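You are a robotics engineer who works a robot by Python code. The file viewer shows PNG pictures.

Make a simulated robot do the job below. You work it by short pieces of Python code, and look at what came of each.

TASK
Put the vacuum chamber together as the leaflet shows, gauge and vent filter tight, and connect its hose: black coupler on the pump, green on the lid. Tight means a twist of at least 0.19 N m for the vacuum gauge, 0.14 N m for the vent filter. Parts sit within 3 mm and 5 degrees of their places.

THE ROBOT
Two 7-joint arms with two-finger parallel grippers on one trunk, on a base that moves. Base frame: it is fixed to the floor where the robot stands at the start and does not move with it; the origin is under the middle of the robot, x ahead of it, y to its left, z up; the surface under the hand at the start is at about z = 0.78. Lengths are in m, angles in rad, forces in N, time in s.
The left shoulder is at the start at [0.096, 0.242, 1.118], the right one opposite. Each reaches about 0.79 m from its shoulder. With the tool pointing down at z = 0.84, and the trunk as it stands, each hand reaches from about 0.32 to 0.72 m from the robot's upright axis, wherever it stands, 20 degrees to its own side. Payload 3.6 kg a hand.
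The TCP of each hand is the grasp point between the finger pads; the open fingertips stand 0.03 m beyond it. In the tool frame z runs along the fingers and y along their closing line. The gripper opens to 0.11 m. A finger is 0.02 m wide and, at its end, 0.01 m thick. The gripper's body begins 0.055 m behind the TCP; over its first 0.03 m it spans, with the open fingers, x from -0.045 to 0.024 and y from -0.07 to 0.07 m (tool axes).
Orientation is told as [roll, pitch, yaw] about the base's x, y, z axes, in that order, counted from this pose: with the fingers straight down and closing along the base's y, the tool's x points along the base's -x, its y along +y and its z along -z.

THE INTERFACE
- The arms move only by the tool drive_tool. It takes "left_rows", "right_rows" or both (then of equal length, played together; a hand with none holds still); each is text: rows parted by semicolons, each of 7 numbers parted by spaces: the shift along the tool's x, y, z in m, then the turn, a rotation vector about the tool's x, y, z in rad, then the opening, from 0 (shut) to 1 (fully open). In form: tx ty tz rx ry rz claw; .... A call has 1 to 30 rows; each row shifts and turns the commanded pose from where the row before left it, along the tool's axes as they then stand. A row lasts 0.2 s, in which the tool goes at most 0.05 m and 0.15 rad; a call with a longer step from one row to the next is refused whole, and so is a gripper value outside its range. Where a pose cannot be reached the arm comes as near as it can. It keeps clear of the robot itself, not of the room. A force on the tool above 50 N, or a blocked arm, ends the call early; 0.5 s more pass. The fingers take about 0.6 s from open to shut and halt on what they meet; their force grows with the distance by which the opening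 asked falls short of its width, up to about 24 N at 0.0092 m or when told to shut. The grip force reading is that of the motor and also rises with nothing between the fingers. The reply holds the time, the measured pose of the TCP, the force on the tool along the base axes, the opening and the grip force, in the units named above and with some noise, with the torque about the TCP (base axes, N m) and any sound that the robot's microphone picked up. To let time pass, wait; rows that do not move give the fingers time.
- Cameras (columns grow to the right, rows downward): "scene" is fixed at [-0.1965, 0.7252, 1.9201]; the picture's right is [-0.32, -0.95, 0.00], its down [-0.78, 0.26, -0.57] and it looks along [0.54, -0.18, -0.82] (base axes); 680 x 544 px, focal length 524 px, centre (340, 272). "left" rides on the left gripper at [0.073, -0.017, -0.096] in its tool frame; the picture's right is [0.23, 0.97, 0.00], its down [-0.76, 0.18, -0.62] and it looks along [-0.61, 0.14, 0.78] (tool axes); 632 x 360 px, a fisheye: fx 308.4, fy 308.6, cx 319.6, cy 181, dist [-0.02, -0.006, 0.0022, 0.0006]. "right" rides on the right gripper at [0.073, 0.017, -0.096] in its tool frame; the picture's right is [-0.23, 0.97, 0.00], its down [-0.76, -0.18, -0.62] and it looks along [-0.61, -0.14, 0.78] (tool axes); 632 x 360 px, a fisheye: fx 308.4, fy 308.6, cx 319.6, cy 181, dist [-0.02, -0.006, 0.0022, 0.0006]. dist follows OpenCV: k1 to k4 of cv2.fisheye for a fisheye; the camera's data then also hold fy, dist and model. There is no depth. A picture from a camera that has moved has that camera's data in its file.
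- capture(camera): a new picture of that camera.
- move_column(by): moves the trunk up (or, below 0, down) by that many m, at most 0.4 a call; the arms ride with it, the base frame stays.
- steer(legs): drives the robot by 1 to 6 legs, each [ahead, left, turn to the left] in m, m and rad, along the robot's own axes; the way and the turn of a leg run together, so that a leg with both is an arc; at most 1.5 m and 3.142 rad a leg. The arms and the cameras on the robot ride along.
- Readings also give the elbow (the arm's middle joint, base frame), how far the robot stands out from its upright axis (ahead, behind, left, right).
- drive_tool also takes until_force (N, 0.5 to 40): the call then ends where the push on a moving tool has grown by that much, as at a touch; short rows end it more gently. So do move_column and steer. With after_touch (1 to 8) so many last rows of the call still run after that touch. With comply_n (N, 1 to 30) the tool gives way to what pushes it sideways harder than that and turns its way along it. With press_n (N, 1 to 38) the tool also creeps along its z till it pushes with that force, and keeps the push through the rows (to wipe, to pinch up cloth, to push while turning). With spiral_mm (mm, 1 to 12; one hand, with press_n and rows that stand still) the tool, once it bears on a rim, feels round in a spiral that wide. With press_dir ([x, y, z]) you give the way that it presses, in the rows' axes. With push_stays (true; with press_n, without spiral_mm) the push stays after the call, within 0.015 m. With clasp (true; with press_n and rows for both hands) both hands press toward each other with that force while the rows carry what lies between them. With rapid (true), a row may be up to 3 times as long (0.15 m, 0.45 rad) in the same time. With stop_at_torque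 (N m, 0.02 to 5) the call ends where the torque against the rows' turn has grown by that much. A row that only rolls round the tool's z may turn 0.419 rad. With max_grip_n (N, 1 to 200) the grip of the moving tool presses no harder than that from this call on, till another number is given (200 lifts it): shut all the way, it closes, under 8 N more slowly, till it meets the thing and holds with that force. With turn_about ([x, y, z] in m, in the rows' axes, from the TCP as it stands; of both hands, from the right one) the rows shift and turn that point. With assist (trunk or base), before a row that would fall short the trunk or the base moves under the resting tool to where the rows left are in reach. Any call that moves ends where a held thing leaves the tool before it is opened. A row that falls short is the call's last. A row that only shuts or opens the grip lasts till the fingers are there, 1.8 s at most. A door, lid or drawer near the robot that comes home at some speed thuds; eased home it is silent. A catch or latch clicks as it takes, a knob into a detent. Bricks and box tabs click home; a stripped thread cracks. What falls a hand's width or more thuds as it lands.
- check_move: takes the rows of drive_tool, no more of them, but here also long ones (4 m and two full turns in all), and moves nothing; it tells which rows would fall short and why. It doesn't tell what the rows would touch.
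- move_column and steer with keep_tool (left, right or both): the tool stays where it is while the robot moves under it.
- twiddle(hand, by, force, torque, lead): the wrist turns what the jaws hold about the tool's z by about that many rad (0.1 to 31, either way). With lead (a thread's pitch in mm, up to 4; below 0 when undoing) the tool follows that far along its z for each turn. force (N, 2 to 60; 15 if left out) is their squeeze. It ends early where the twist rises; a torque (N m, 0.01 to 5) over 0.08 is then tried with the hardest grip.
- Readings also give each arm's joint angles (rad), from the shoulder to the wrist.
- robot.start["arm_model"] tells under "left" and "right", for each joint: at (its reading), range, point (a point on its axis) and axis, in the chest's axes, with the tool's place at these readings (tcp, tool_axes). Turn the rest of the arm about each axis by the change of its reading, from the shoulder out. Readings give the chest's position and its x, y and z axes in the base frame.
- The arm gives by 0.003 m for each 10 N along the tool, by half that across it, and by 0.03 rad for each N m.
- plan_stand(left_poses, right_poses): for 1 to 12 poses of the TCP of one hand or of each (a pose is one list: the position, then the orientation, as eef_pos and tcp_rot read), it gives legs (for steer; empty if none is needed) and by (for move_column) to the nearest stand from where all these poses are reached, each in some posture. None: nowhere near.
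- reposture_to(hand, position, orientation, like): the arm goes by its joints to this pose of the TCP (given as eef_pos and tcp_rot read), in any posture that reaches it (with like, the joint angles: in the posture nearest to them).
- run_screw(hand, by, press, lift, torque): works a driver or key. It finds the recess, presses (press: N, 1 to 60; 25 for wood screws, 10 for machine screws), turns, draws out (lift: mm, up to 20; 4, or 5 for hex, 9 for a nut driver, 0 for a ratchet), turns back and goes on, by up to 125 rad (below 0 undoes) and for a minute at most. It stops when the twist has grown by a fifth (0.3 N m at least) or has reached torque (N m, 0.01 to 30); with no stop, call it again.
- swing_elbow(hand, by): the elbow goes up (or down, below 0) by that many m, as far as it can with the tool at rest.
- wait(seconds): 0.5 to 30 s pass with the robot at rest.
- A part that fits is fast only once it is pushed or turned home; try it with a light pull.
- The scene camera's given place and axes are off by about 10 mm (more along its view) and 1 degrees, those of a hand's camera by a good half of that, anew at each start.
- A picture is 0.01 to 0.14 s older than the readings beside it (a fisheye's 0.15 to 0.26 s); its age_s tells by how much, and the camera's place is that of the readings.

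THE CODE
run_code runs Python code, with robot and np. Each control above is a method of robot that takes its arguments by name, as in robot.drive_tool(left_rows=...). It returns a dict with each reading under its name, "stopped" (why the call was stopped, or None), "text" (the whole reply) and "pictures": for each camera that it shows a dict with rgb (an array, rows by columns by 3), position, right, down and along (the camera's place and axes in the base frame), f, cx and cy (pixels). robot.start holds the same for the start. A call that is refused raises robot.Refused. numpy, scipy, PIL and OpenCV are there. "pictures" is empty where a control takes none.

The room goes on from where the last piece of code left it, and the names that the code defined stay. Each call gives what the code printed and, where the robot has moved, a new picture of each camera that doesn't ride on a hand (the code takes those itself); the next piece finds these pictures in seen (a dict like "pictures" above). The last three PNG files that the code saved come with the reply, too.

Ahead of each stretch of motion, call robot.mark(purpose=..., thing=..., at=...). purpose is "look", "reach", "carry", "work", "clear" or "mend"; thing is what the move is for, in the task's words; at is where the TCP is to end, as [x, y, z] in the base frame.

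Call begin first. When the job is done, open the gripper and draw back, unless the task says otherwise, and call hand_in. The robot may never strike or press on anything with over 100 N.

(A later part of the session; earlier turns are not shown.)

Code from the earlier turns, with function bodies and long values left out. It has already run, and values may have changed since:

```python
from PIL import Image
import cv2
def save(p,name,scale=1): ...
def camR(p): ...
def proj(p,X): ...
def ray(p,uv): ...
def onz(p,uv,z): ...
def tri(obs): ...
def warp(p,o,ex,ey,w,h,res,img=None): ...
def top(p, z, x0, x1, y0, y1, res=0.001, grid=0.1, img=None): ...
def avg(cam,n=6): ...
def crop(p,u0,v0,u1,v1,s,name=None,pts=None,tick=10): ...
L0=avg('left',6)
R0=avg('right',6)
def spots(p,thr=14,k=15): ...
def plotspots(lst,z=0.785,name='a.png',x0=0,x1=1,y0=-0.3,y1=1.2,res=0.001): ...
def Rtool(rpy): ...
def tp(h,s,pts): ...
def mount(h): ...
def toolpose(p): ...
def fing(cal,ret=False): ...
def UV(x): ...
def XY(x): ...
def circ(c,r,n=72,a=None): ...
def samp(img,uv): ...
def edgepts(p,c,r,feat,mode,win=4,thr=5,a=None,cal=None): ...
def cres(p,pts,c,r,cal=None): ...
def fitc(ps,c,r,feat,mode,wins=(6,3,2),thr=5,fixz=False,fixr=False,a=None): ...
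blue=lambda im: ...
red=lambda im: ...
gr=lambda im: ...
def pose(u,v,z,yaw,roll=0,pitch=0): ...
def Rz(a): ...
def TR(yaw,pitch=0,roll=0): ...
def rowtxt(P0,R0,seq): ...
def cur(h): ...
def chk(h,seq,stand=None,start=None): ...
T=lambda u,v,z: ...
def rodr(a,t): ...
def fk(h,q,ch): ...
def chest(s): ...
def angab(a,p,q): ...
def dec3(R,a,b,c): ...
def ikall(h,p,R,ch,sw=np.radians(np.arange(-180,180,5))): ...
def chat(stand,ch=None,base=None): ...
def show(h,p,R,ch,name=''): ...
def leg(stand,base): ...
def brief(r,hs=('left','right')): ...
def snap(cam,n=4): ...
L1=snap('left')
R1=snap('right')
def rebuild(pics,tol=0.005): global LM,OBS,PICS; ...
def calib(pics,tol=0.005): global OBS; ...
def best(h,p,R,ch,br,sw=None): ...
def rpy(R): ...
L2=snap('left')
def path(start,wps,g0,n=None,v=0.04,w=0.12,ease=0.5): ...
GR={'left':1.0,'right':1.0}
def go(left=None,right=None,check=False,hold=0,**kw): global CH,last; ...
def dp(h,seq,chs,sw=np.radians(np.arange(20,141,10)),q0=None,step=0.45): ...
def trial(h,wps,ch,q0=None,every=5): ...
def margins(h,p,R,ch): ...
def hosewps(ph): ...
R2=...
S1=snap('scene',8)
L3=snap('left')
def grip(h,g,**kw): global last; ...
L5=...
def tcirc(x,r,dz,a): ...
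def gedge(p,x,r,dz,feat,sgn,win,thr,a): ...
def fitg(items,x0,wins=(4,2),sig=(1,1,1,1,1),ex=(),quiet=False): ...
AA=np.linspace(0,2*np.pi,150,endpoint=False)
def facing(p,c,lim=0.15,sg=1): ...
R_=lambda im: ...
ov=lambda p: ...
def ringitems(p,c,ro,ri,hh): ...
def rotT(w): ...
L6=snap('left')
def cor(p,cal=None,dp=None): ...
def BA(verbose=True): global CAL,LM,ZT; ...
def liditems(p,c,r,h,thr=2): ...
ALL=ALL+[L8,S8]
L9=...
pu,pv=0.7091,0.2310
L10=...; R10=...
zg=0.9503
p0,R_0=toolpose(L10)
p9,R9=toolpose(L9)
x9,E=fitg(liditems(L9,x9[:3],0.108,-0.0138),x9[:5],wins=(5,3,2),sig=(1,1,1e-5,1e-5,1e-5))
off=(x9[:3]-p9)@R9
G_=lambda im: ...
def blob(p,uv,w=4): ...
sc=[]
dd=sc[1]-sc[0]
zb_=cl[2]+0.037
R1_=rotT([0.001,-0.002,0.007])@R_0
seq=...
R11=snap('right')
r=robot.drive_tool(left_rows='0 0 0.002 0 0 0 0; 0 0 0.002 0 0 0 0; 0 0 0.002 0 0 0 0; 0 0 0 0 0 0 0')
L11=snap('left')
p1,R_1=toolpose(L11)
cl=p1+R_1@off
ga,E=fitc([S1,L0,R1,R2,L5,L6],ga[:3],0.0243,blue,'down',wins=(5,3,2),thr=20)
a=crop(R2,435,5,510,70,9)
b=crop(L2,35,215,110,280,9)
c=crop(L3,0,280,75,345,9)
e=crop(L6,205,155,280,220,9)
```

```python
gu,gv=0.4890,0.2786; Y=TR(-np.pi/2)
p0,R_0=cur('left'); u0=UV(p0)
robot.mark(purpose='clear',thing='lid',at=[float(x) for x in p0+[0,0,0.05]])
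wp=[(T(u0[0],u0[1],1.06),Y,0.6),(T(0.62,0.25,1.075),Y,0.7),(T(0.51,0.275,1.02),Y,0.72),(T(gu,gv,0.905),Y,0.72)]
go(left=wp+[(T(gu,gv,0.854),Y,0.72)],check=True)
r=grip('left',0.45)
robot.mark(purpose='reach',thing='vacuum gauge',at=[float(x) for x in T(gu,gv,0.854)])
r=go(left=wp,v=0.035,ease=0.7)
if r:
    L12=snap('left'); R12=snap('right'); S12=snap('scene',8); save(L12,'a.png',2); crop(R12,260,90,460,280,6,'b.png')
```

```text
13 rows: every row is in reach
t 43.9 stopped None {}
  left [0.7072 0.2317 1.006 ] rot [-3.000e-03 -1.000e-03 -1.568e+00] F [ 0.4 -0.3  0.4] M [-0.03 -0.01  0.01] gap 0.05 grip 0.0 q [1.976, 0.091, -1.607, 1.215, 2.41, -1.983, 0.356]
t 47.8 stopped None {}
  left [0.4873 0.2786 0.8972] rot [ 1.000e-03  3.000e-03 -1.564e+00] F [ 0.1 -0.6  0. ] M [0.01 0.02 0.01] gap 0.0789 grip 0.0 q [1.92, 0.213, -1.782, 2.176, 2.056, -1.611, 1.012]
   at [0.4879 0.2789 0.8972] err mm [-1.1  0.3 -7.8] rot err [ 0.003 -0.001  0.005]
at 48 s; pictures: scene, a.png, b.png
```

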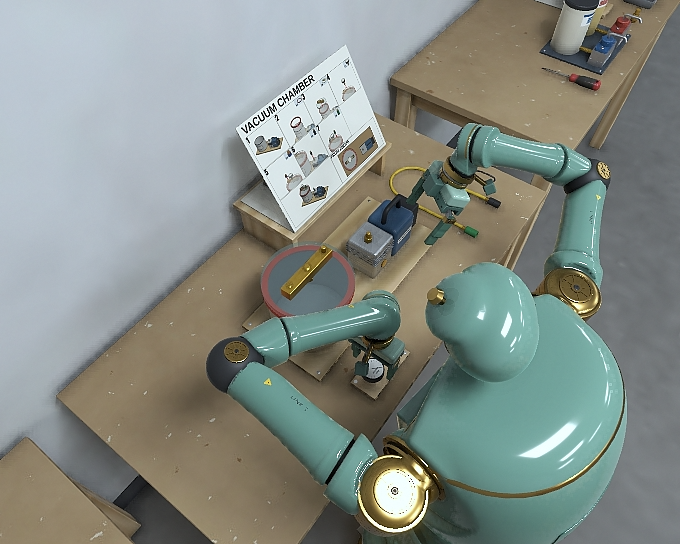

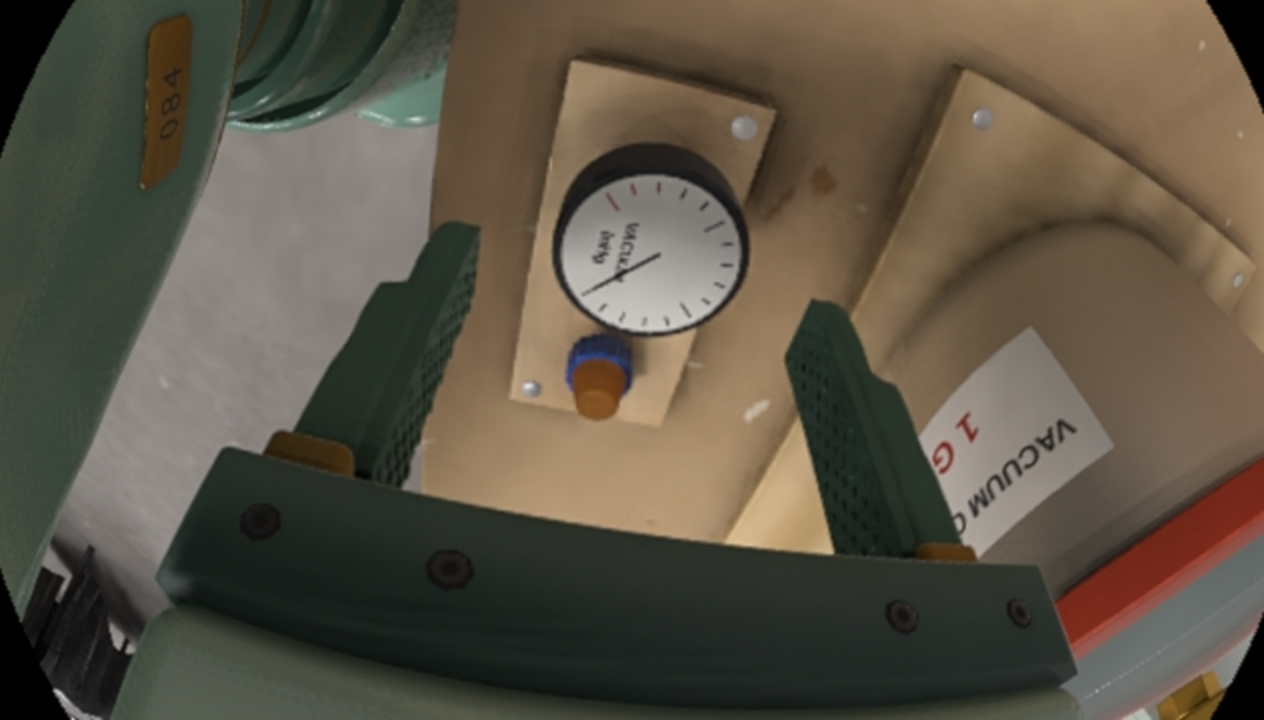

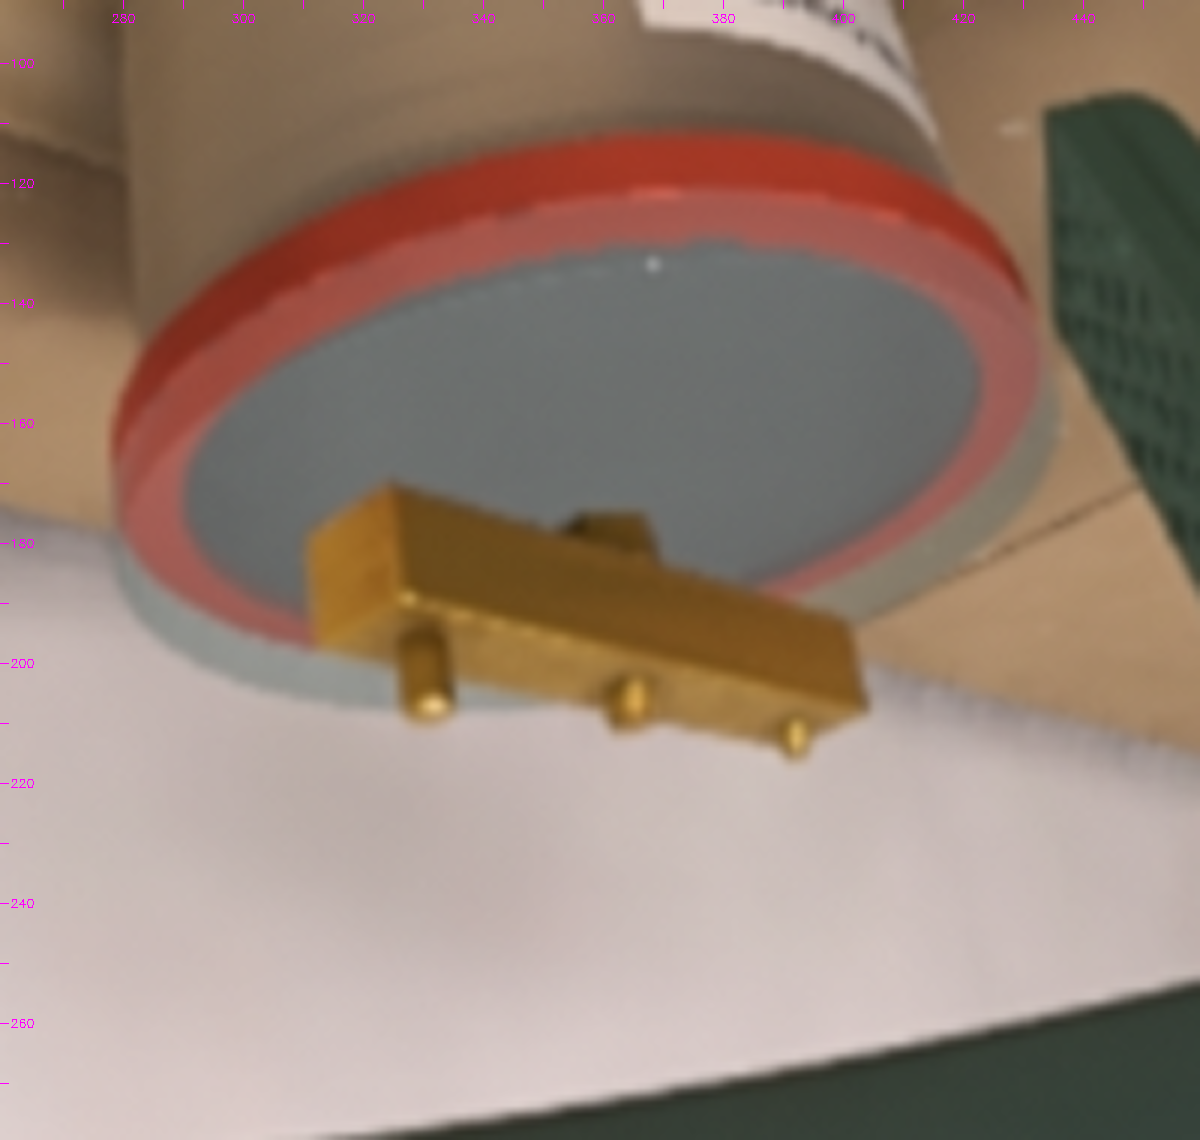

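```python
def shift(a,b,u0,v0,u1,v1):
    g0=a['rgb'][v0:v1,u0:u1].mean(2).astype(np.float32); g1=b['rgb'][v0:v1,u0:u1].mean(2).astype(np.float32)
    return np.round(cv2.findTransformECC(g0,g1,np.eye(2,3,dtype=np.float32),cv2.MOTION_TRANSLATION)[1][:,2],2)
print('pump',shift(R11,R12,170,20,280,110),'ring',shift(R11,R12,330,100,420,120),'bar end',shift(R11,R12,305,165,342,215),'label',shift(R11,R12,355,55,410,105))
L12['k']=31; S12['k']=15; ALL=ALL+[L12]; r=calib(ALL,0.005)
zl=0.9645; cl=T(pu,pv,zl)
xb,_=fitg([(R12,0.108,0,R_,1,4,facing(R12,cl,0.3,-1))],np.r_[cl,0,0],wins=(3,2),sig=(1,1,1e-5,1e-5,1e-5))
xg3,_=fitg(ringitems(R12,cl,0.1082,0.0932,-0.015),np.r_[T(pu,pv,zg),0,0],wins=(3,2),sig=(1,1,1e-5,1e-5,1e-5))
xg3,_=fitg(ringitems(S12,cl,0.1082,0.0932,-0.015),np.r_[T(pu,pv,zg),0,0],wins=(3,2),sig=(1,1,1e-5,1e-5,1e-5))
def barpts(c,yaw=-np.pi/2,zb=1.0015):
    e=np.array([np.cos(yaw),np.sin(yaw),0]); n=np.array([-e[1],e[0],0]); c=np.r_[c[:2],zb]; P_=[]
    for a in (-0.075,0.075):
        for b in (-0.0135,0.0135):
            for z in (0,-0.024): P_.append(c+a*e+b*n+[0,0,z])
    P_=np.array([XY(x) for x in P_])
    return np.vstack([P_,circ(XY(c+[0,0,0.009]),0.0053,12),circ(XY(c-0.06*e+[0,0,0.009]),0.0035,10),circ(XY(c+0.06*e+[0,0,0.016]),0.005,12)])
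crop(R12,270,150,450,230,7,'a.png',pts=proj(cor(R12),np.vstack([barpts([pu,pv]),circ(cl,0.108,120)])))
crop(S12,255,235,365,325,11,'b.png',pts=proj(cor(S12),np.vstack([barpts([pu,pv]),circ(cl,0.108,120)])))
g12,E=fitc([L12],ga[:3],0.0243,blue,'down',wins=(6,3,2),thr=20,fixr=True); p0,R_0=toolpose(L12); print('dial',UV(g12[:3]),'in tool',(g12[:3]-p0)@R_0)
g12b,E=fitc([L12,S1,R1,R2,L5,L6],ga[:3],0.0243,blue,'down',wins=(6,3,2),thr=20); print(UV(g12b[:3]))
```

```text
pump [-0.43 -0.14] ring [-0.5   0.28] bar end [-1.67 -0.84] label [-1.  -0.2]
49 landmarks [39, 22, 12, 11, 21, 8, 27, 2, 4, 6, 1, 10, 31, 3]
scene [-10.3   0.6 -29.5  14.5   3.6   5.1] sd [1.4 1.9 1.7 1.3 1.1 0.9]
left [ -0.8  -1.1  -3.7   1.4   2.9 -10.1] sd [0.2 1.1 1.4 1.  1.  0.9]
right [ 0.5 -3.   1.5 -5.5  4.1  8.9] sd [0.3 1.1 1.4 1.4 1.3 1.2]
ZT 0.7826 0.0017 rms [0.04, 0.06, 0.07, 0.13, 0.08, 0.08, 0.04, 0.08, 0.02, 0.05, 0.05, 0.08, 0.04, 0.08] dp rms [0.5 0.4 0.4 0.8 1.  0.7]
c [0.7127 0.2361 0.9645] tilt [0. 0.] ex [] [(46, 0.26)]
c [0.7109 0.2334 0.9503] tilt [-0.  0.] ex [] [(26, 0.2), (34, 0.29), (70, 0.2)]
c [0.7088 0.2311 0.9503] tilt [0. 0.] ex [] [(53, 0.2), (1, 0.71), (46, 0.29)]
[0.2501 0.5044 0.8498 0.0243] [(120, 0.1)]
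dial [0.48981751 0.27754055 0.8497944 ] in tool [-0.0015179   0.00188106  0.04743899]
[0.2493 0.5049 0.8513 0.0241] [(120, 0.2), (120, 0.2), (120, 0.2), (120, 0.2), (120, 0.3), (120, 0.55)]
[0.4894784  0.27843985 0.85130302]
at 48 s; pictures: a.png, b.png
```

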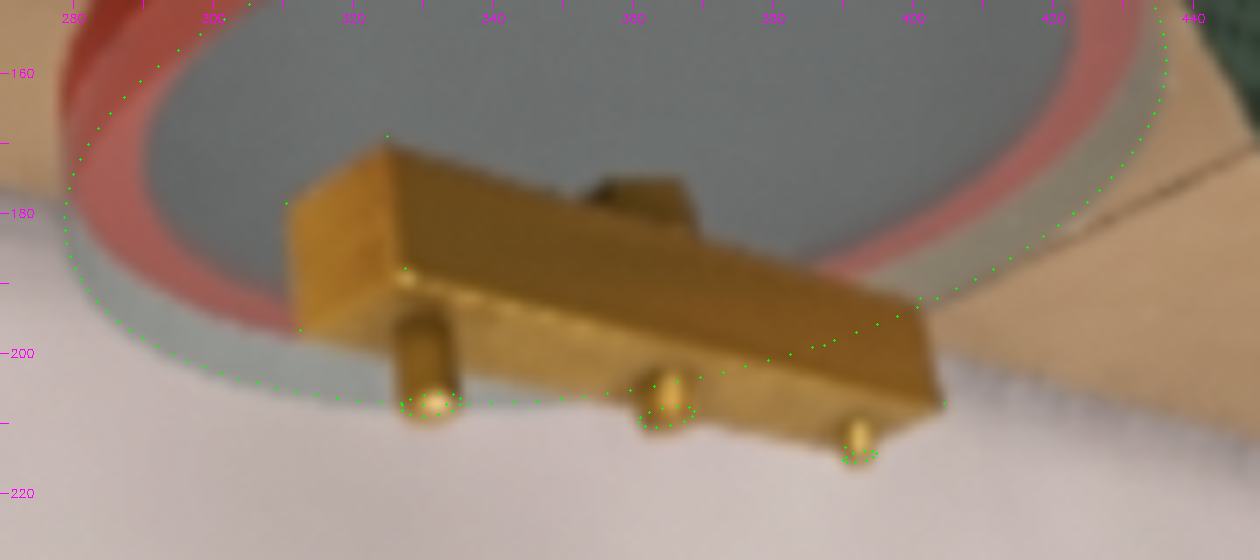

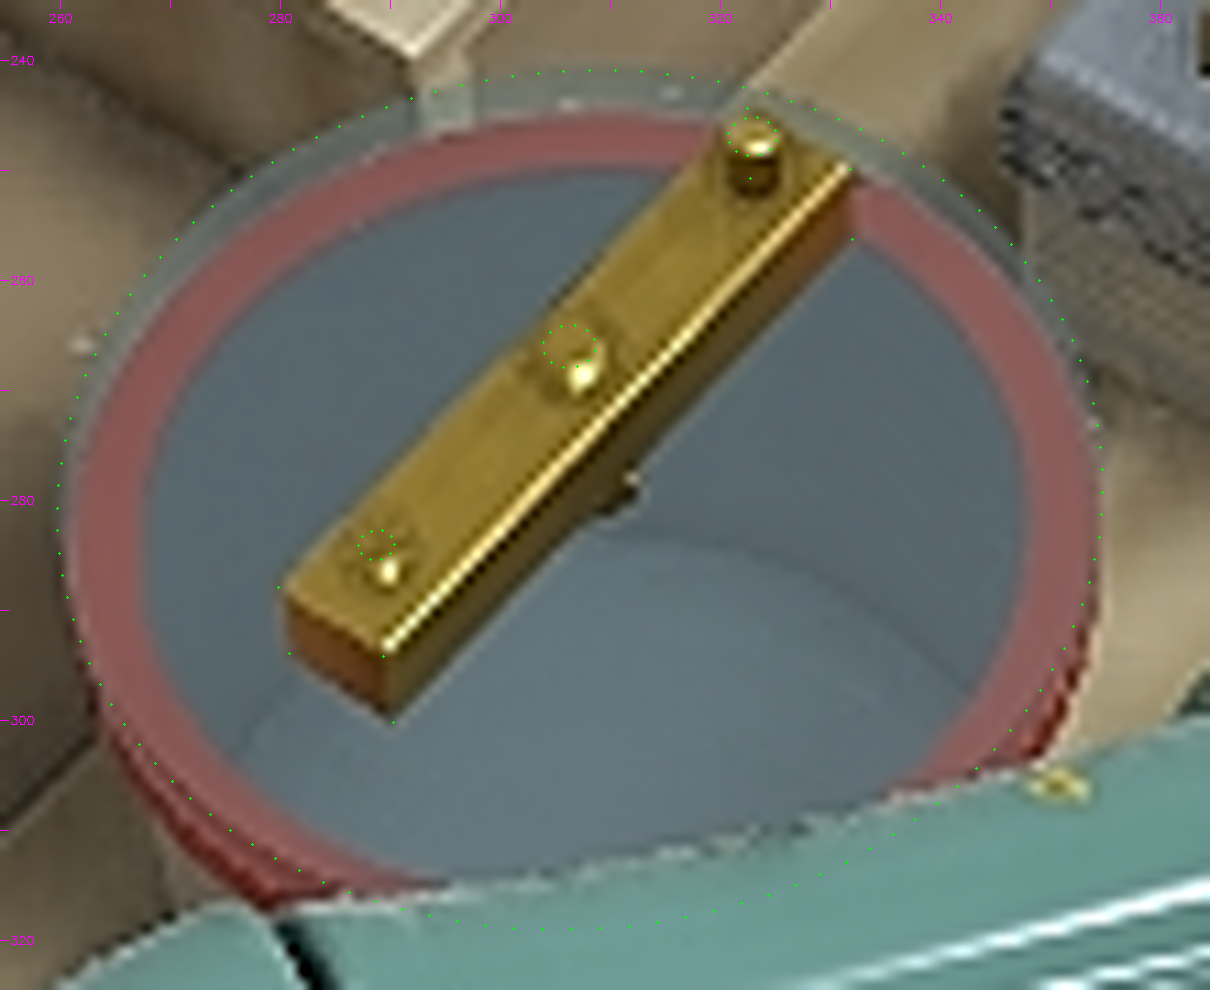

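```python
gu,gv=0.4895,0.2780
r=go(left=[(T(gu,gv,0.88),Y,0.68),(T(gu,gv,0.854),Y,0.62)],v=0.018,ease=0.8)
L13=snap('left',3); p0,R_0=toolpose(L13)
g13,E=fitc([L13],g12b[:3],0.0243,blue,'down',wins=(10,5,2),thr=20,fixr=True); o=(g13[:3]-p0)@R_0; print('dial',UV(g13[:3]),'in tool',o)
save(L13,'a.png',2)
```

```text
t 48.8 stopped None {}
  left [0.4902 0.2768 0.8538] rot [ 0.000e+00  1.000e-03 -1.571e+00] F [ 0.6 -0.6 -0.2] M [0.02 0.03 0.02] gap 0.0682 grip 0.0 q [1.817, 0.199, -1.852, 2.138, 1.913, -1.581, 0.995]
   at [0.4919 0.2775 0.8533] err mm [ 2.4 -0.5 -0.7] rot err [-0.002  0.    -0.001]
[0.25   0.5049 0.8446 0.0243] [(120, 0.1)]
dial [0.49005261 0.27804738 0.8445654 ] in tool [ 0.00060713 -0.00186978  0.00873967]
at 49 s; pictures: scene, a.png
```

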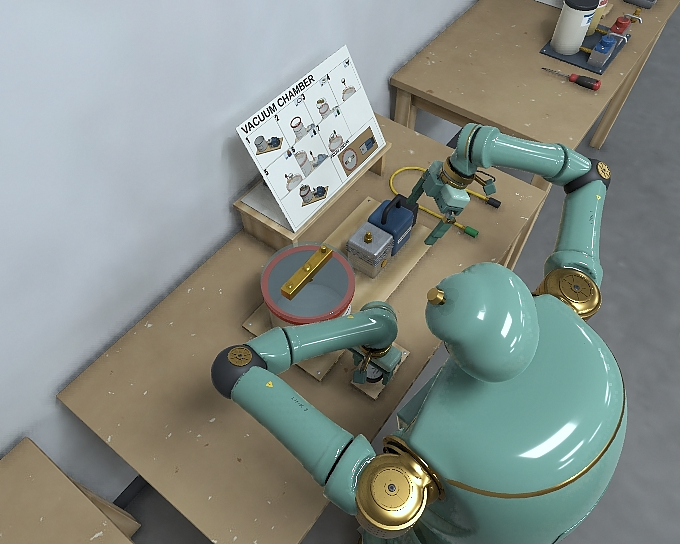

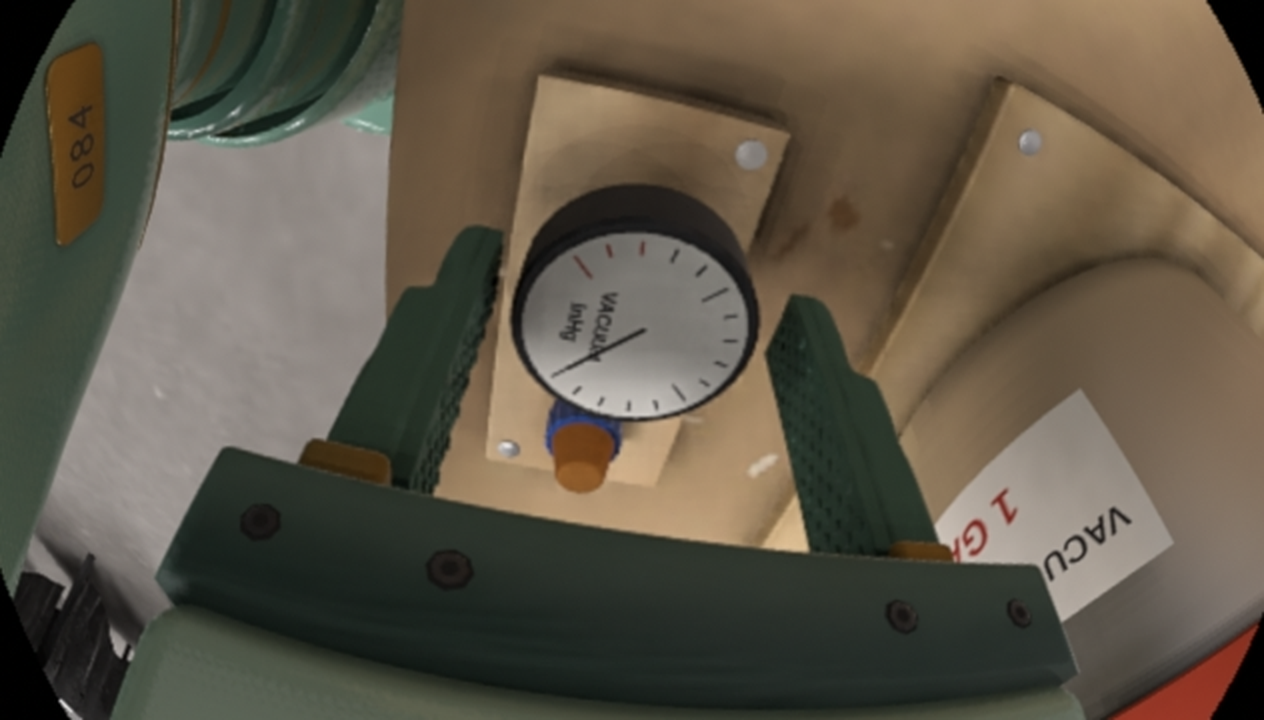

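```python
for i in range(3):
    q=robot.capture(camera='left')['pictures']['left']; q['cam']='left'; p0,R_0=toolpose(q); print(q['age_s'],UV(p0))
    g,E=fitc([q],g12b[:3],0.0243,blue,'down',wins=(10,5,2),thr=20,fixr=True); print('  in tool',(g[:3]-p0)@R_0)
```

```text
0.211 [0.49192577 0.27745238 0.85330518]
[0.25   0.5049 0.8446 0.0243] [(120, 0.1)]
  in tool [ 0.00059515 -0.00186591  0.00875224]
0.211 [0.49192577 0.27745238 0.85330518]
[0.25   0.5049 0.8446 0.0243] [(120, 0.1)]
  in tool [ 0.00061287 -0.00187084  0.00872773]
0.211 [0.49192577 0.27745238 0.85330518]
[0.25   0.5049 0.8446 0.0243] [(120, 0.1)]
  in tool [ 0.00060709 -0.00186809  0.00873644]
at 49 s; pictures: none, as the robot has not moved
```

```python
r=robot.wait(seconds=0.5); brief(r,['left'])
L13=snap('left',3); p0,R_0=toolpose(L13); print(UV(p0),L13['age_s'])
g13,E=fitc([L13],g12b[:3],0.0243,blue,'down',wins=(14,5,2),thr=20,fixr=True); o=(g13[:3]-p0)@R_0; print('dial',UV(g13[:3]),'in tool',o)
save(L13,'a.png',2)
```

```text
t 49.3 stopped None {}
  left [0.49   0.2768 0.8542] rot [ 2.000e-03  1.000e-03 -1.571e+00] F [-0.4 -0.4 -0.2] M [0.01 0.02 0.  ] gap 0.0682 grip 0.1 q [1.817, 0.199, -1.852, 2.14, 1.913, -1.58, 0.997]
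[0.49170777 0.27747204 0.85357079] 0.219
[0.2497 0.5052 0.8503 0.0243] [(120, 0.1)]
dial [0.48993614 0.27841075 0.85031011] in tool [ 0.00094487 -0.00177358  0.00325784]
at 49 s; pictures: scene, a.png
```

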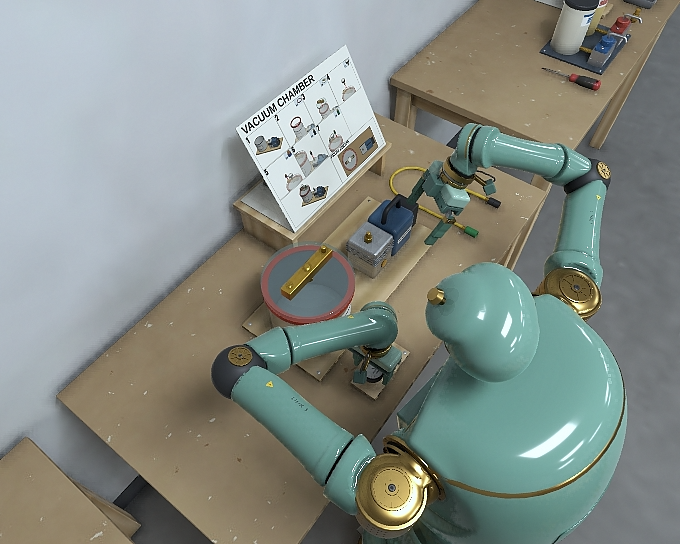

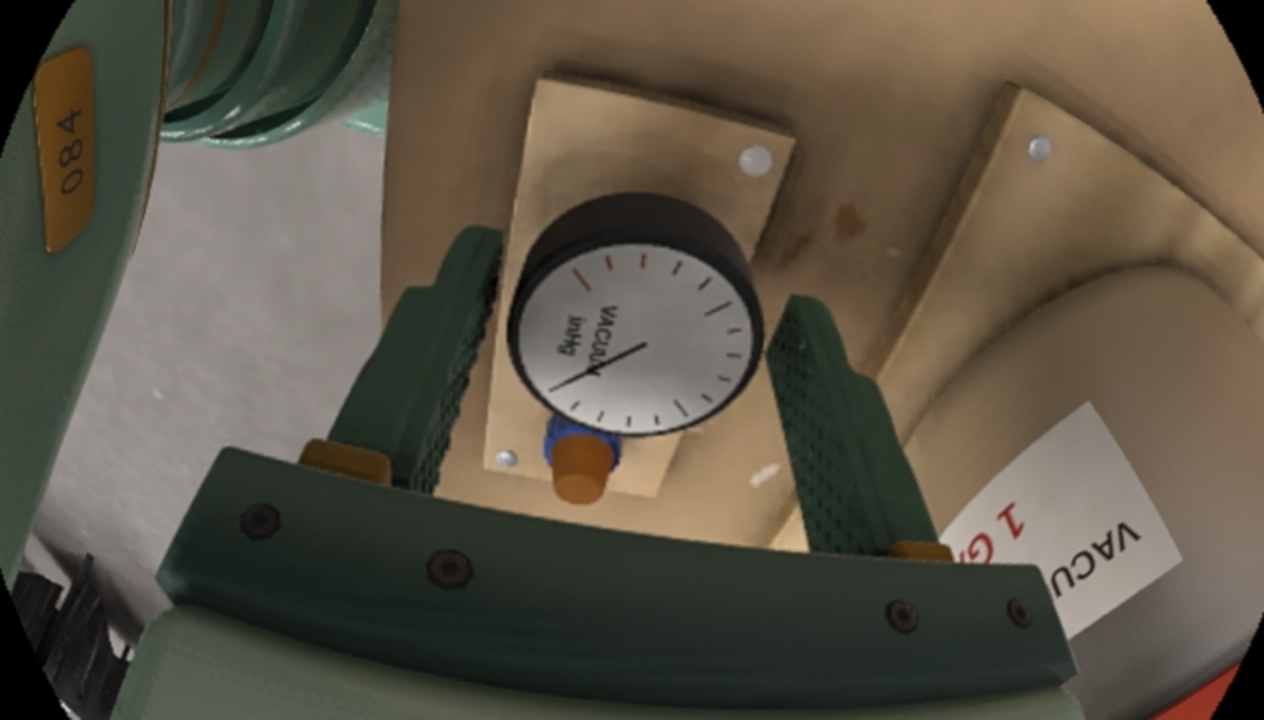

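```python
r=robot.drive_tool(left_rows='0.0008 -0.0017 0 0 0 0 0.55; 0 0 0 0 0 0 0.0; 0 0 0 0 0 0 0.0'); GR['left']=0; last=r; brief(r,['left'])
L14=snap('left',3); p0,R_0=toolpose(L14); print(UV(p0))
g14,E=fitc([L14],g13[:3],0.0243,blue,'down',wins=(8,4,2),thr=20,fixr=True); o=(g14[:3]-p0)@R_0; print('dial',UV(g14[:3]),'in tool',o)
save(L14,'a.png',2)
# gauge geometry from the side views
for p,nm in [(R2,'R2'),(L2,'L2')]:
    print(nm,[ (z,np.round(proj(cor(p),T(0.4895,0.2784,z))[0],1)) for z in (0.79,0.795,0.80,0.805,0.83)])
X,e=tri([(cor(L13),(272,38.5)),(cor(S1),(350.3,381.7))]);print('stand corner',UV(X),e)
X,e=tri([(cor(L13),(397,70)),(cor(L0),(374.5,26.8))]);print('stand corner',UV(X),e)
```

```text
t 50.1 stopped None {}
  left [0.4886 0.2779 0.8547] rot [ 4.00e-03 -1.00e-03 -1.57e+00] F [ 1.  -1.3  1.7] M [-0.07 -0.04  0.02] gap 0.0529 grip 24.1 q [1.819, 0.202, -1.852, 2.15, 1.908, -1.58, 1.002]
[0.49047218 0.27722617 0.85308826]
[0.2511 0.5051 0.8491 0.0243] [(120, 0.3)]
dial [0.49105877 0.27754475 0.84912564] in tool [0.00033361 0.00057868 0.00396255]
R2 [(0.79, array([462.1,  20.4])), (0.795, array([463.5,  22.3])), (0.8, array([464.8,  24.2])), (0.805, array([466.2,  26.2])), (0.83, array([473.4,  36.7]))]
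L2 [(0.79, array([ 72.7, 231.6])), (0.795, array([ 71.4, 233.8])), (0.8, array([ 70.1, 235.9])), (0.805, array([ 68.8, 238.1])), (0.83, array([ 62.3, 249.3]))]
stand corner [0.47819005 0.36737425 0.96838488] [array([2992.8,  493.9]), array([ 4., -3.])]
stand corner [0.52468058 0.31506718 0.79278416] [array([-0.3, -0. ]), array([0. , 0.1])]
at 50 s; pictures: scene, a.png
```

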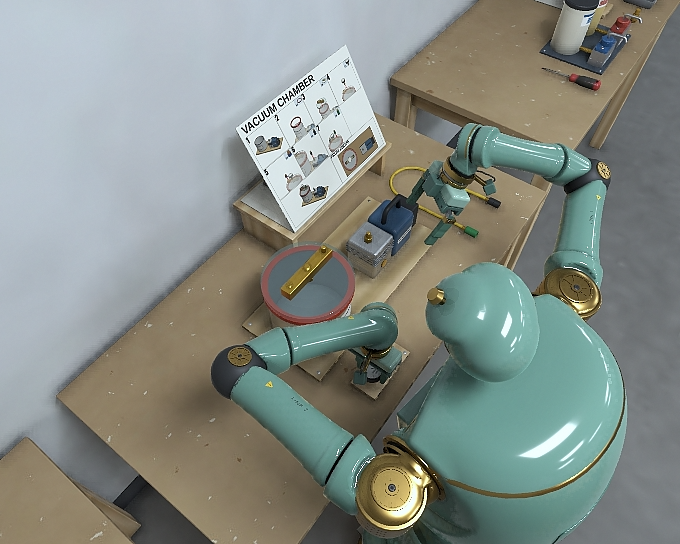

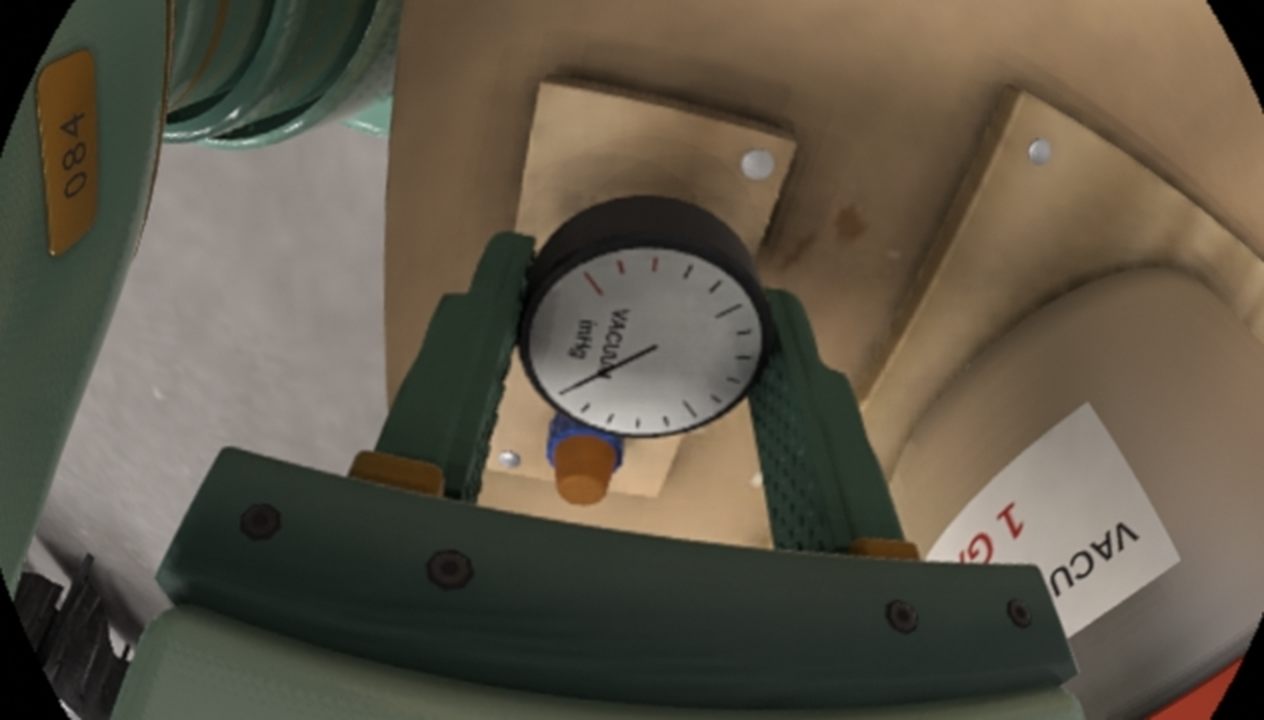

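```python
u0=UV(p0)
robot.mark(purpose='carry',thing='vacuum gauge onto the middle stud of the lid',at=[float(x) for x in T(pu,pv,1.066)])
r=go(left=[(T(u0[0],u0[1],0.885),Y,0),(T(0.50,0.277,0.98),Y,0),(T(0.58,0.26,1.085),Y,0),(T(0.68,0.238,1.098),Y,0),(T(pu,pv,1.082),Y,0)],v=0.035,ease=0.9,hold=1)
if r:
    L15=snap('left'); R15=snap('right'); S15=snap('scene'); save(L15,'a.png',2); crop(R15,300,165,420,275,10,'b.png')
```

```text
t 53.5 stopped None {}
  left [0.7084 0.2333 1.0834] rot [ 3.00e-03  1.00e-03 -1.57e+00] F [ 0.7 -0.4 -0.5] M [-0.04  0.    0.01] gap 0.0529 grip 23.8 q [2.131, 0.061, -1.604, 1.107, 2.615, -2.121, 0.368]
   at [0.7089 0.2343 1.082 ] err mm [-0.2  3.3  0. ] rot err [-0.001 -0.003 -0.003]
at 54 s; pictures: scene, a.png, b.png
```

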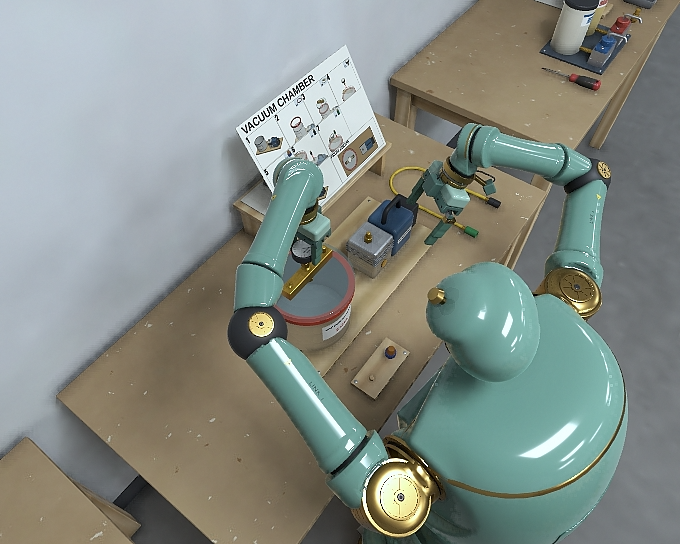

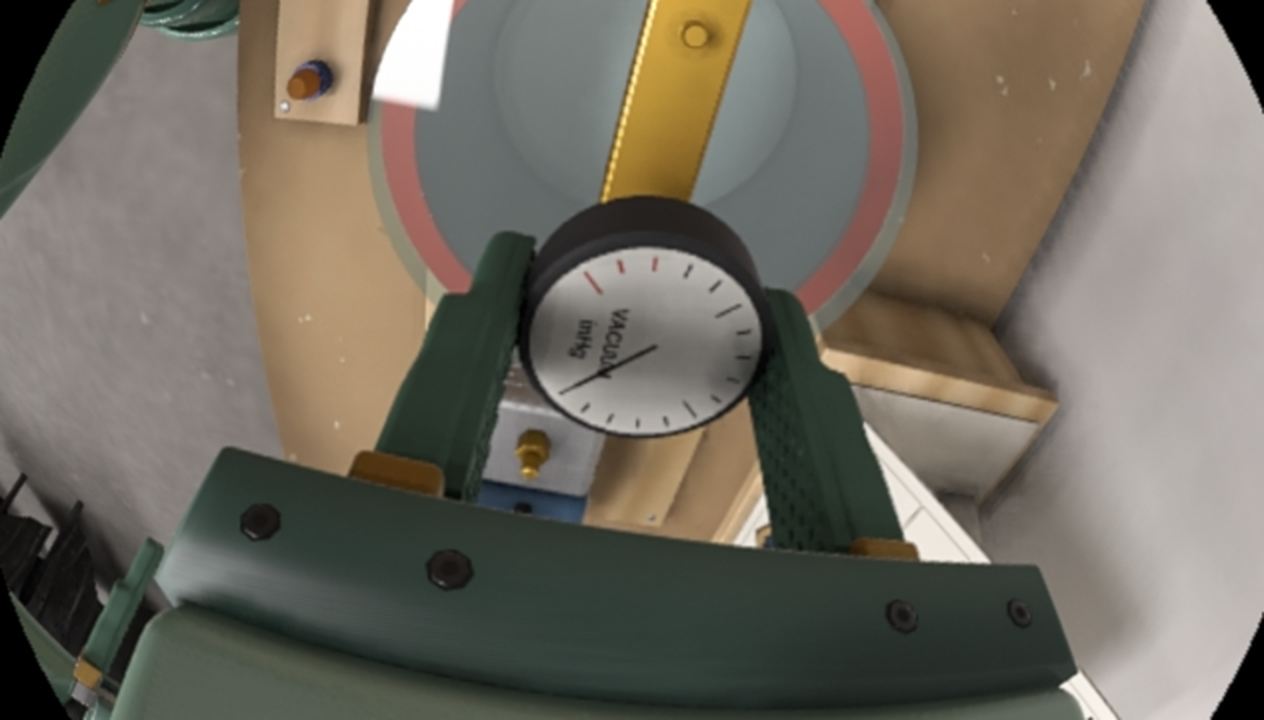

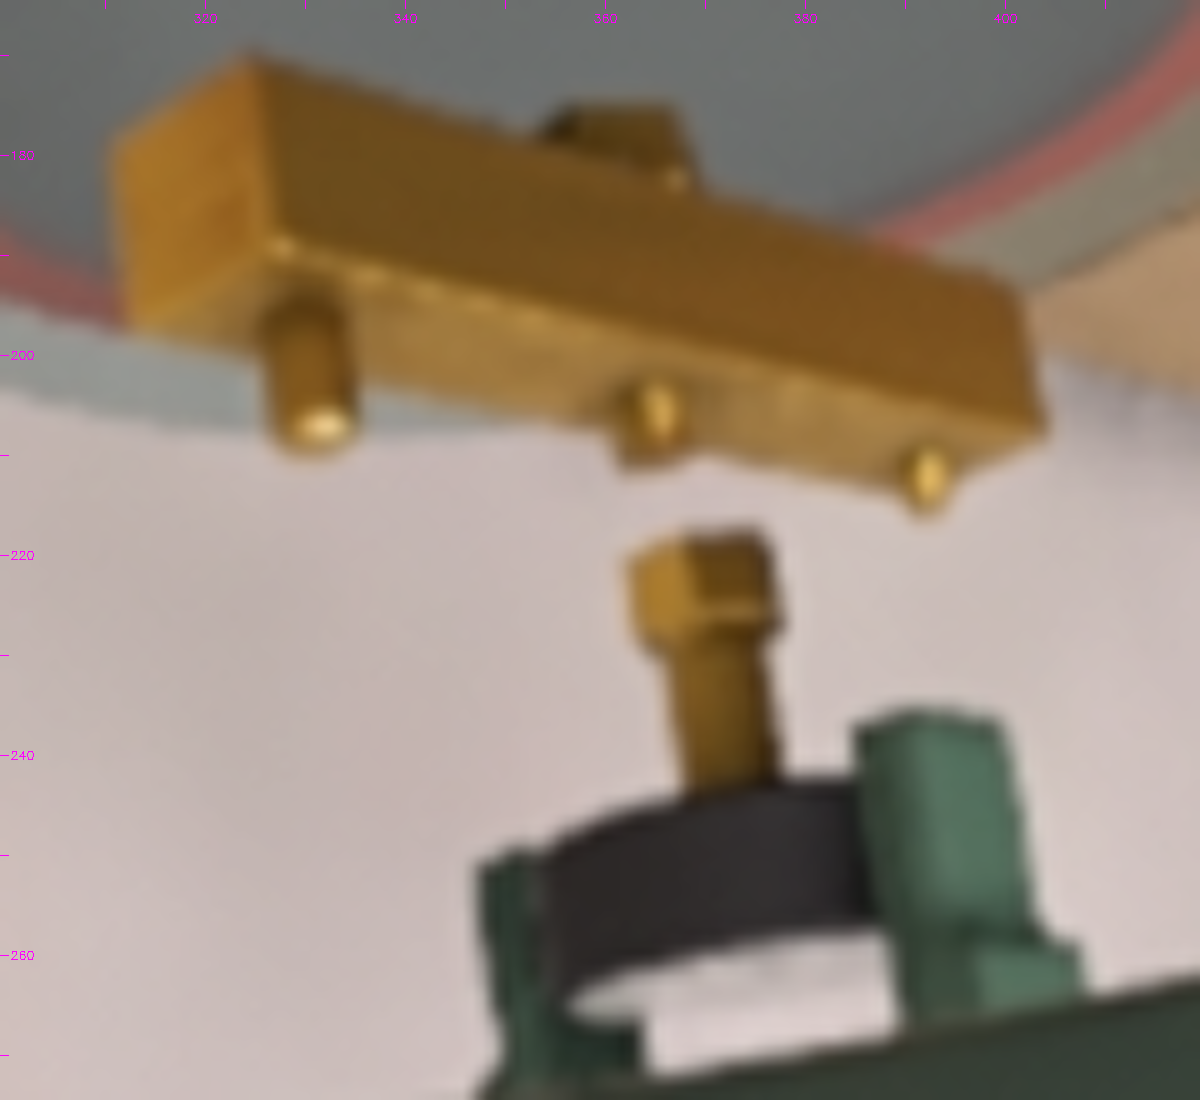

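```python
def lidfit(p):
    cl=T(pu,pv,zl)
    xa,_=fitg([(p,0.108,0,gr,-1,2,AA),(p,0.1082,-0.0142,red,-1,4,AA),(p,0.0932,-0.0142,red,1,4,facing(p,cl,-0.2,1))],np.r_[cl,0,0],wins=(5,3,2),sig=(1,1,1,1e-5,1e-5))
    return xa
p0,R_0=toolpose(L15); xa=lidfit(L15)
print('filter stud',UV(onz(cor(L15),(347.3,17.6),xa[2]+0.046)[0]))
gd,_=fitg([(L15,0.0243,0,blue,-1,20,AA)],np.r_[p0+R_0@o,0,0],wins=(4,2),sig=(1,1,1,1,1))
gd2,_=fitg([(L15,0.0243,0,blue,-1,20,AA)],np.r_[p0+R_0@o,0,0],wins=(4,2),sig=(1,1,1,1e-5,1e-5))
print('tool',UV(p0),UV(R_0[:,2]))
def lat(p,uv,X):
    q=cor(p); d_=ray(q,uv)[0]; n=np.cross(d_,[0,0,1]); n/=np.linalg.norm(n); return (q['position']-X)@n,UV(n)
for n,uv in [('stud',(364.8,207)),('nut',(369.9,224)),('stem',(371.9,237))]: print(n,lat(R15,uv,T(pu,pv,1)))
crop(R15,345,195,395,250,20,'b.png',tick=5)
```

```text
c [0.7104 0.2302 0.9626] tilt [-0.  0.] ex [] [(69, 0.3), (57, 0.9), (37, 0.1)]
filter stud [0.71005147 0.2907454  1.00857932]
c [0.7095 0.2349 1.0783] tilt [-0.004   0.0207] ex [] [(150, 0.1)]
c [0.7094 0.2348 1.0782] tilt [-0.  0.] ex [] [(150, 0.3)]
tool [0.70887969 0.23432793 1.08203839] [ 0.00331778 -0.00111625 -0.99999387]
stud (np.float64(-0.0003996319871126851), array([ 0.77632087, -0.63033793,  0.        ]))
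nut (np.float64(-0.0031187872484163288), array([ 0.78082732, -0.6247469 ,  0.        ]))
stem (np.float64(-0.0028523624948405928), array([ 0.78038754, -0.62529615,  0.        ]))
at 54 s; pictures: b.png
```

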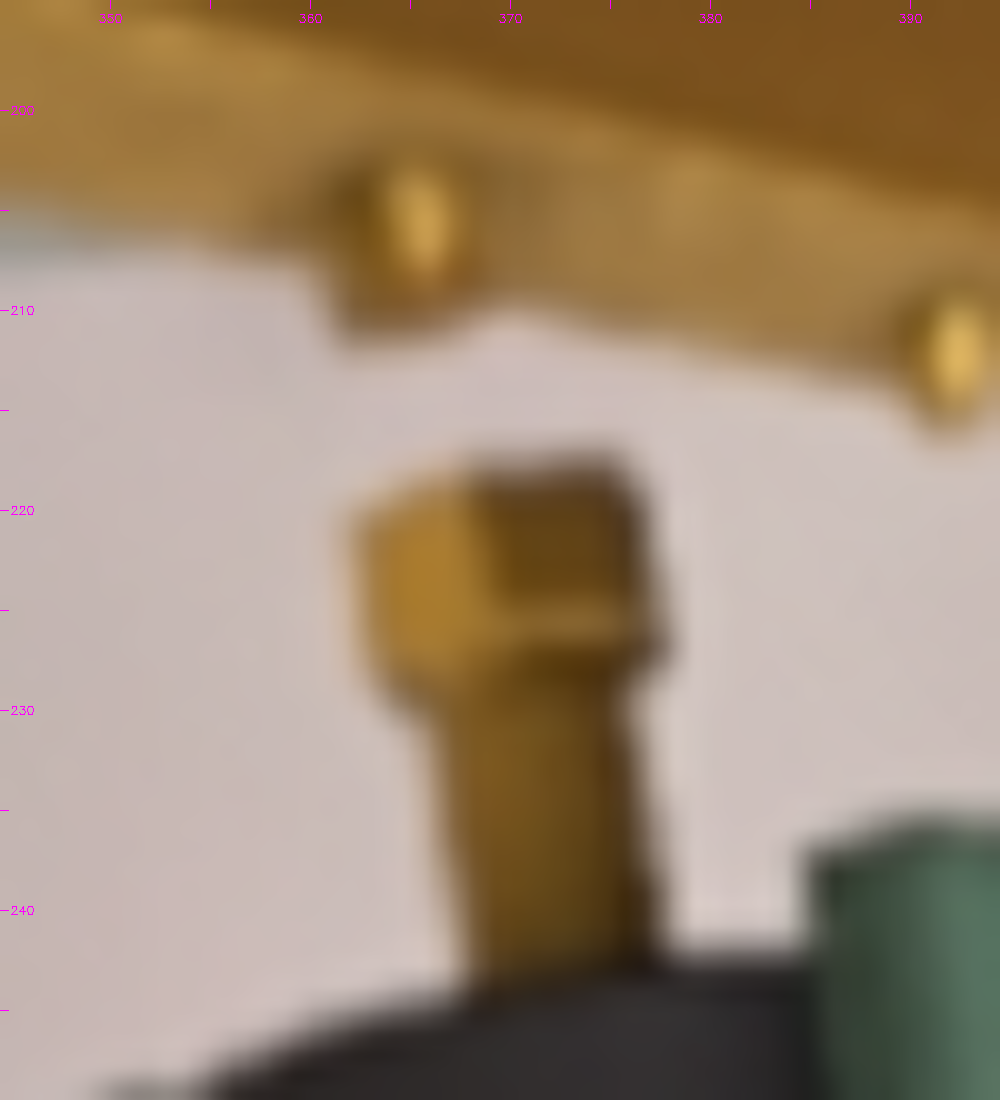

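```python
R1_=rotT([0.001,0.002,0])@R_0
seq=[(p0+XY([0.0005*k,-0.0040*k,-dz]),R1_,0) for k,dz in [(0.7,0.003),(1,0.006),(1,0.008),(1,0.010),(1,0.0115),(1,0.013),(1,0.0145),(1,0.016),(1,0.0175),(1,0.019),(1,0.0205),(1,0.022)]]
r=robot.drive_tool(left_rows=rowtxt(p0,R_0,seq),until_force=4); last=r; brief(r,['left'])
L16=snap('left'); R16=snap('right'); p1,R_1=toolpose(L16); print(UV(p1)); xa=lidfit(L16)
gd2,_=fitg([(L16,0.0243,0,blue,-1,20,AA)],np.r_[p1+R_1@o,0,0],wins=(4,2),sig=(1,1,1,1e-5,1e-5))
crop(R16,345,190,395,245,20,'b.png',tick=5)
```

```text
t 55.7 stopped stopped in row 8 (left hand): the force on the tool changed by as much as was asked; the commanded pose now lies on the row's line, as far along as the tool got {}
  left [0.7075 0.2291 1.0683] rot [ 0.008  0.002 -1.571] F [-2.4  1.5 -0.6] M [ 0.03 -0.26  0.03] gap 0.053 grip 23.4 q [2.101, 0.052, -1.606, 1.119, 2.566, -2.086, 0.363]
[0.71067445 0.22802332 1.06642548]
c [0.7104 0.2302 0.9625] tilt [0. 0.] ex [] [(69, 0.89), (53, 0.52), (34, 0.2)]
c [0.7112 0.2285 1.0627] tilt [-0.  0.] ex [] [(150, 0.1)]
at 56 s; pictures: scene, b.png
```

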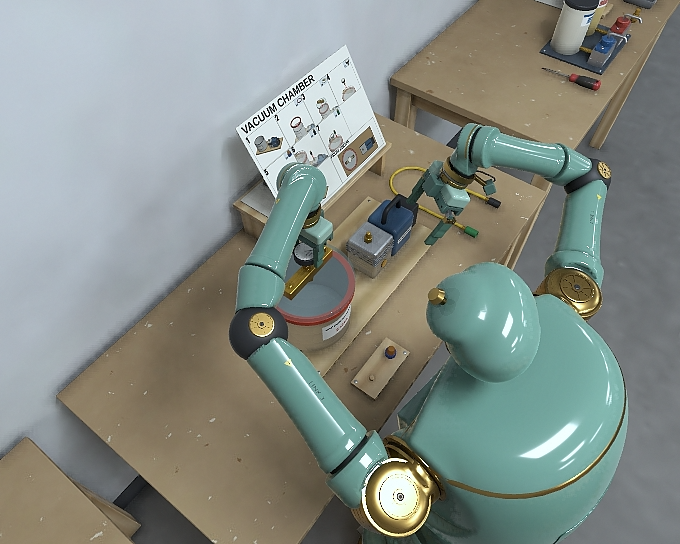

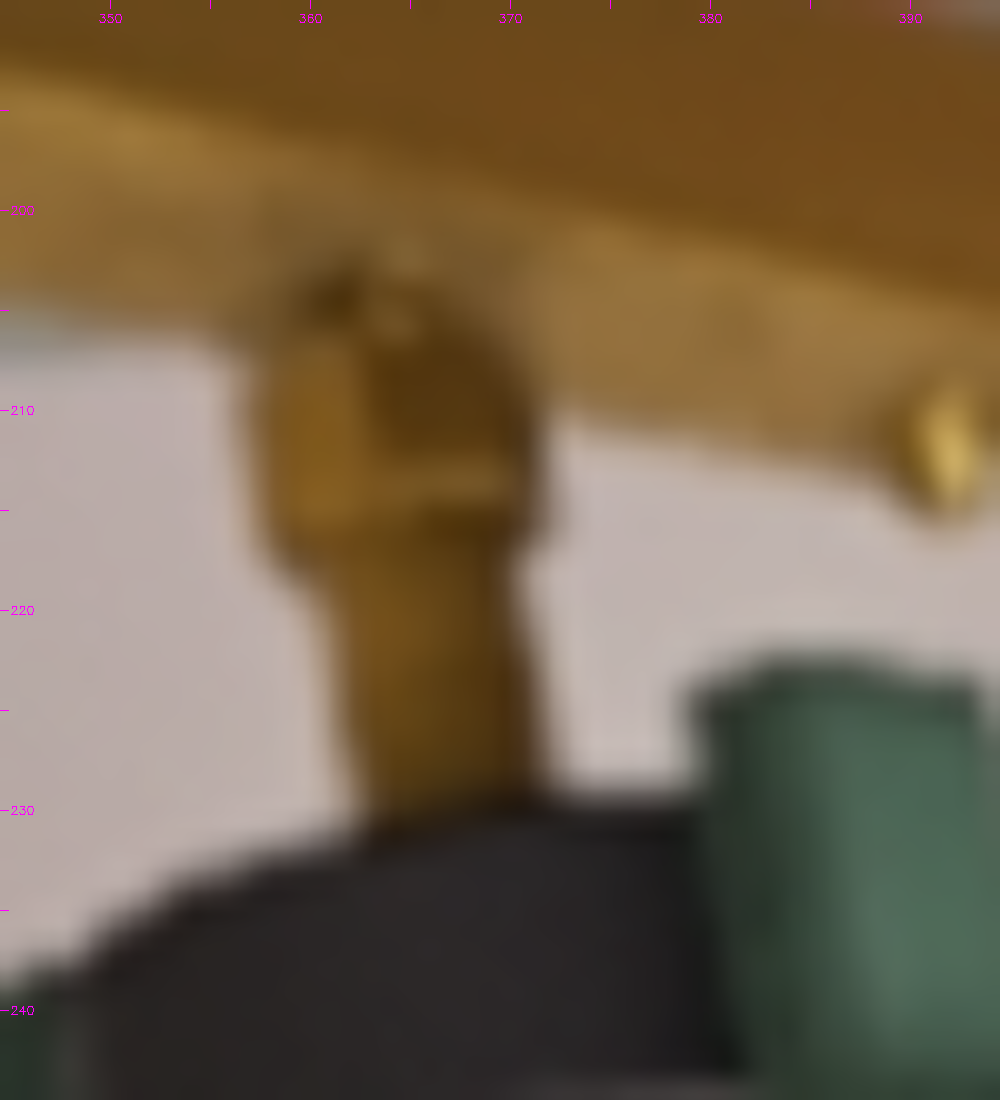

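```python
robot.mark(purpose='work',thing='vacuum gauge: screw on tight',at=[float(x) for x in T(pu,pv,1.0615)])
seq=[(p1+XY([-0.0006,0.0013,0]),R_1,0)]*5
r=robot.drive_tool(left_rows=rowtxt(p1,R_1,seq),press_n=4); last=r; brief(r,['left']); print(UV(r['left_mean force']))
L17=snap('left'); R17=snap('right'); p1,R_1=toolpose(L17); print(UV(p1),UV(R_1[:,2])); xa=lidfit(L17)
gd2,_=fitg([(L17,0.0243,0,blue,-1,20,AA)],np.r_[p1+R_1@o,0,0],wins=(4,2),sig=(1,1,1,1e-5,1e-5))
for n,uv in [('nut',(364.5,212)),('stem',(366.5,225))]: print(n,lat(R17,uv,T(pu,pv,1)))
crop(R17,345,190,395,245,20,'b.png',tick=5)
```

```text
t 56.9 stopped None {}
  left [0.7075 0.2291 1.0683] rot [ 0.008  0.002 -1.571] F [ 0.2 -1.8  2.9] M [-0.01 -0.45  0.  ] gap 0.053 grip 23.6 q [2.101, 0.054, -1.606, 1.121, 2.566, -2.086, 0.365]
[-0.14370346 -1.90720982  3.33      ]
[0.71063445 0.22801779 1.06642224] [ 8.41539930e-03  3.37118551e-04 -9.99964533e-01]
c [0.7105 0.2301 0.9623] tilt [0. 0.] ex [] [(67, 0.92), (58, 0.47), (34, 0.12)]
c [0.7111 0.2285 1.0627] tilt [-0.  0.] ex [] [(148, 0.1)]
nut (np.float64(0.0009458393049230091), array([ 0.77380271, -0.63342669,  0.        ]))
stem (np.float64(0.0012237470863929421), array([ 0.77333812, -0.63399381,  0.        ]))
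at 57 s; pictures: scene, b.png
```

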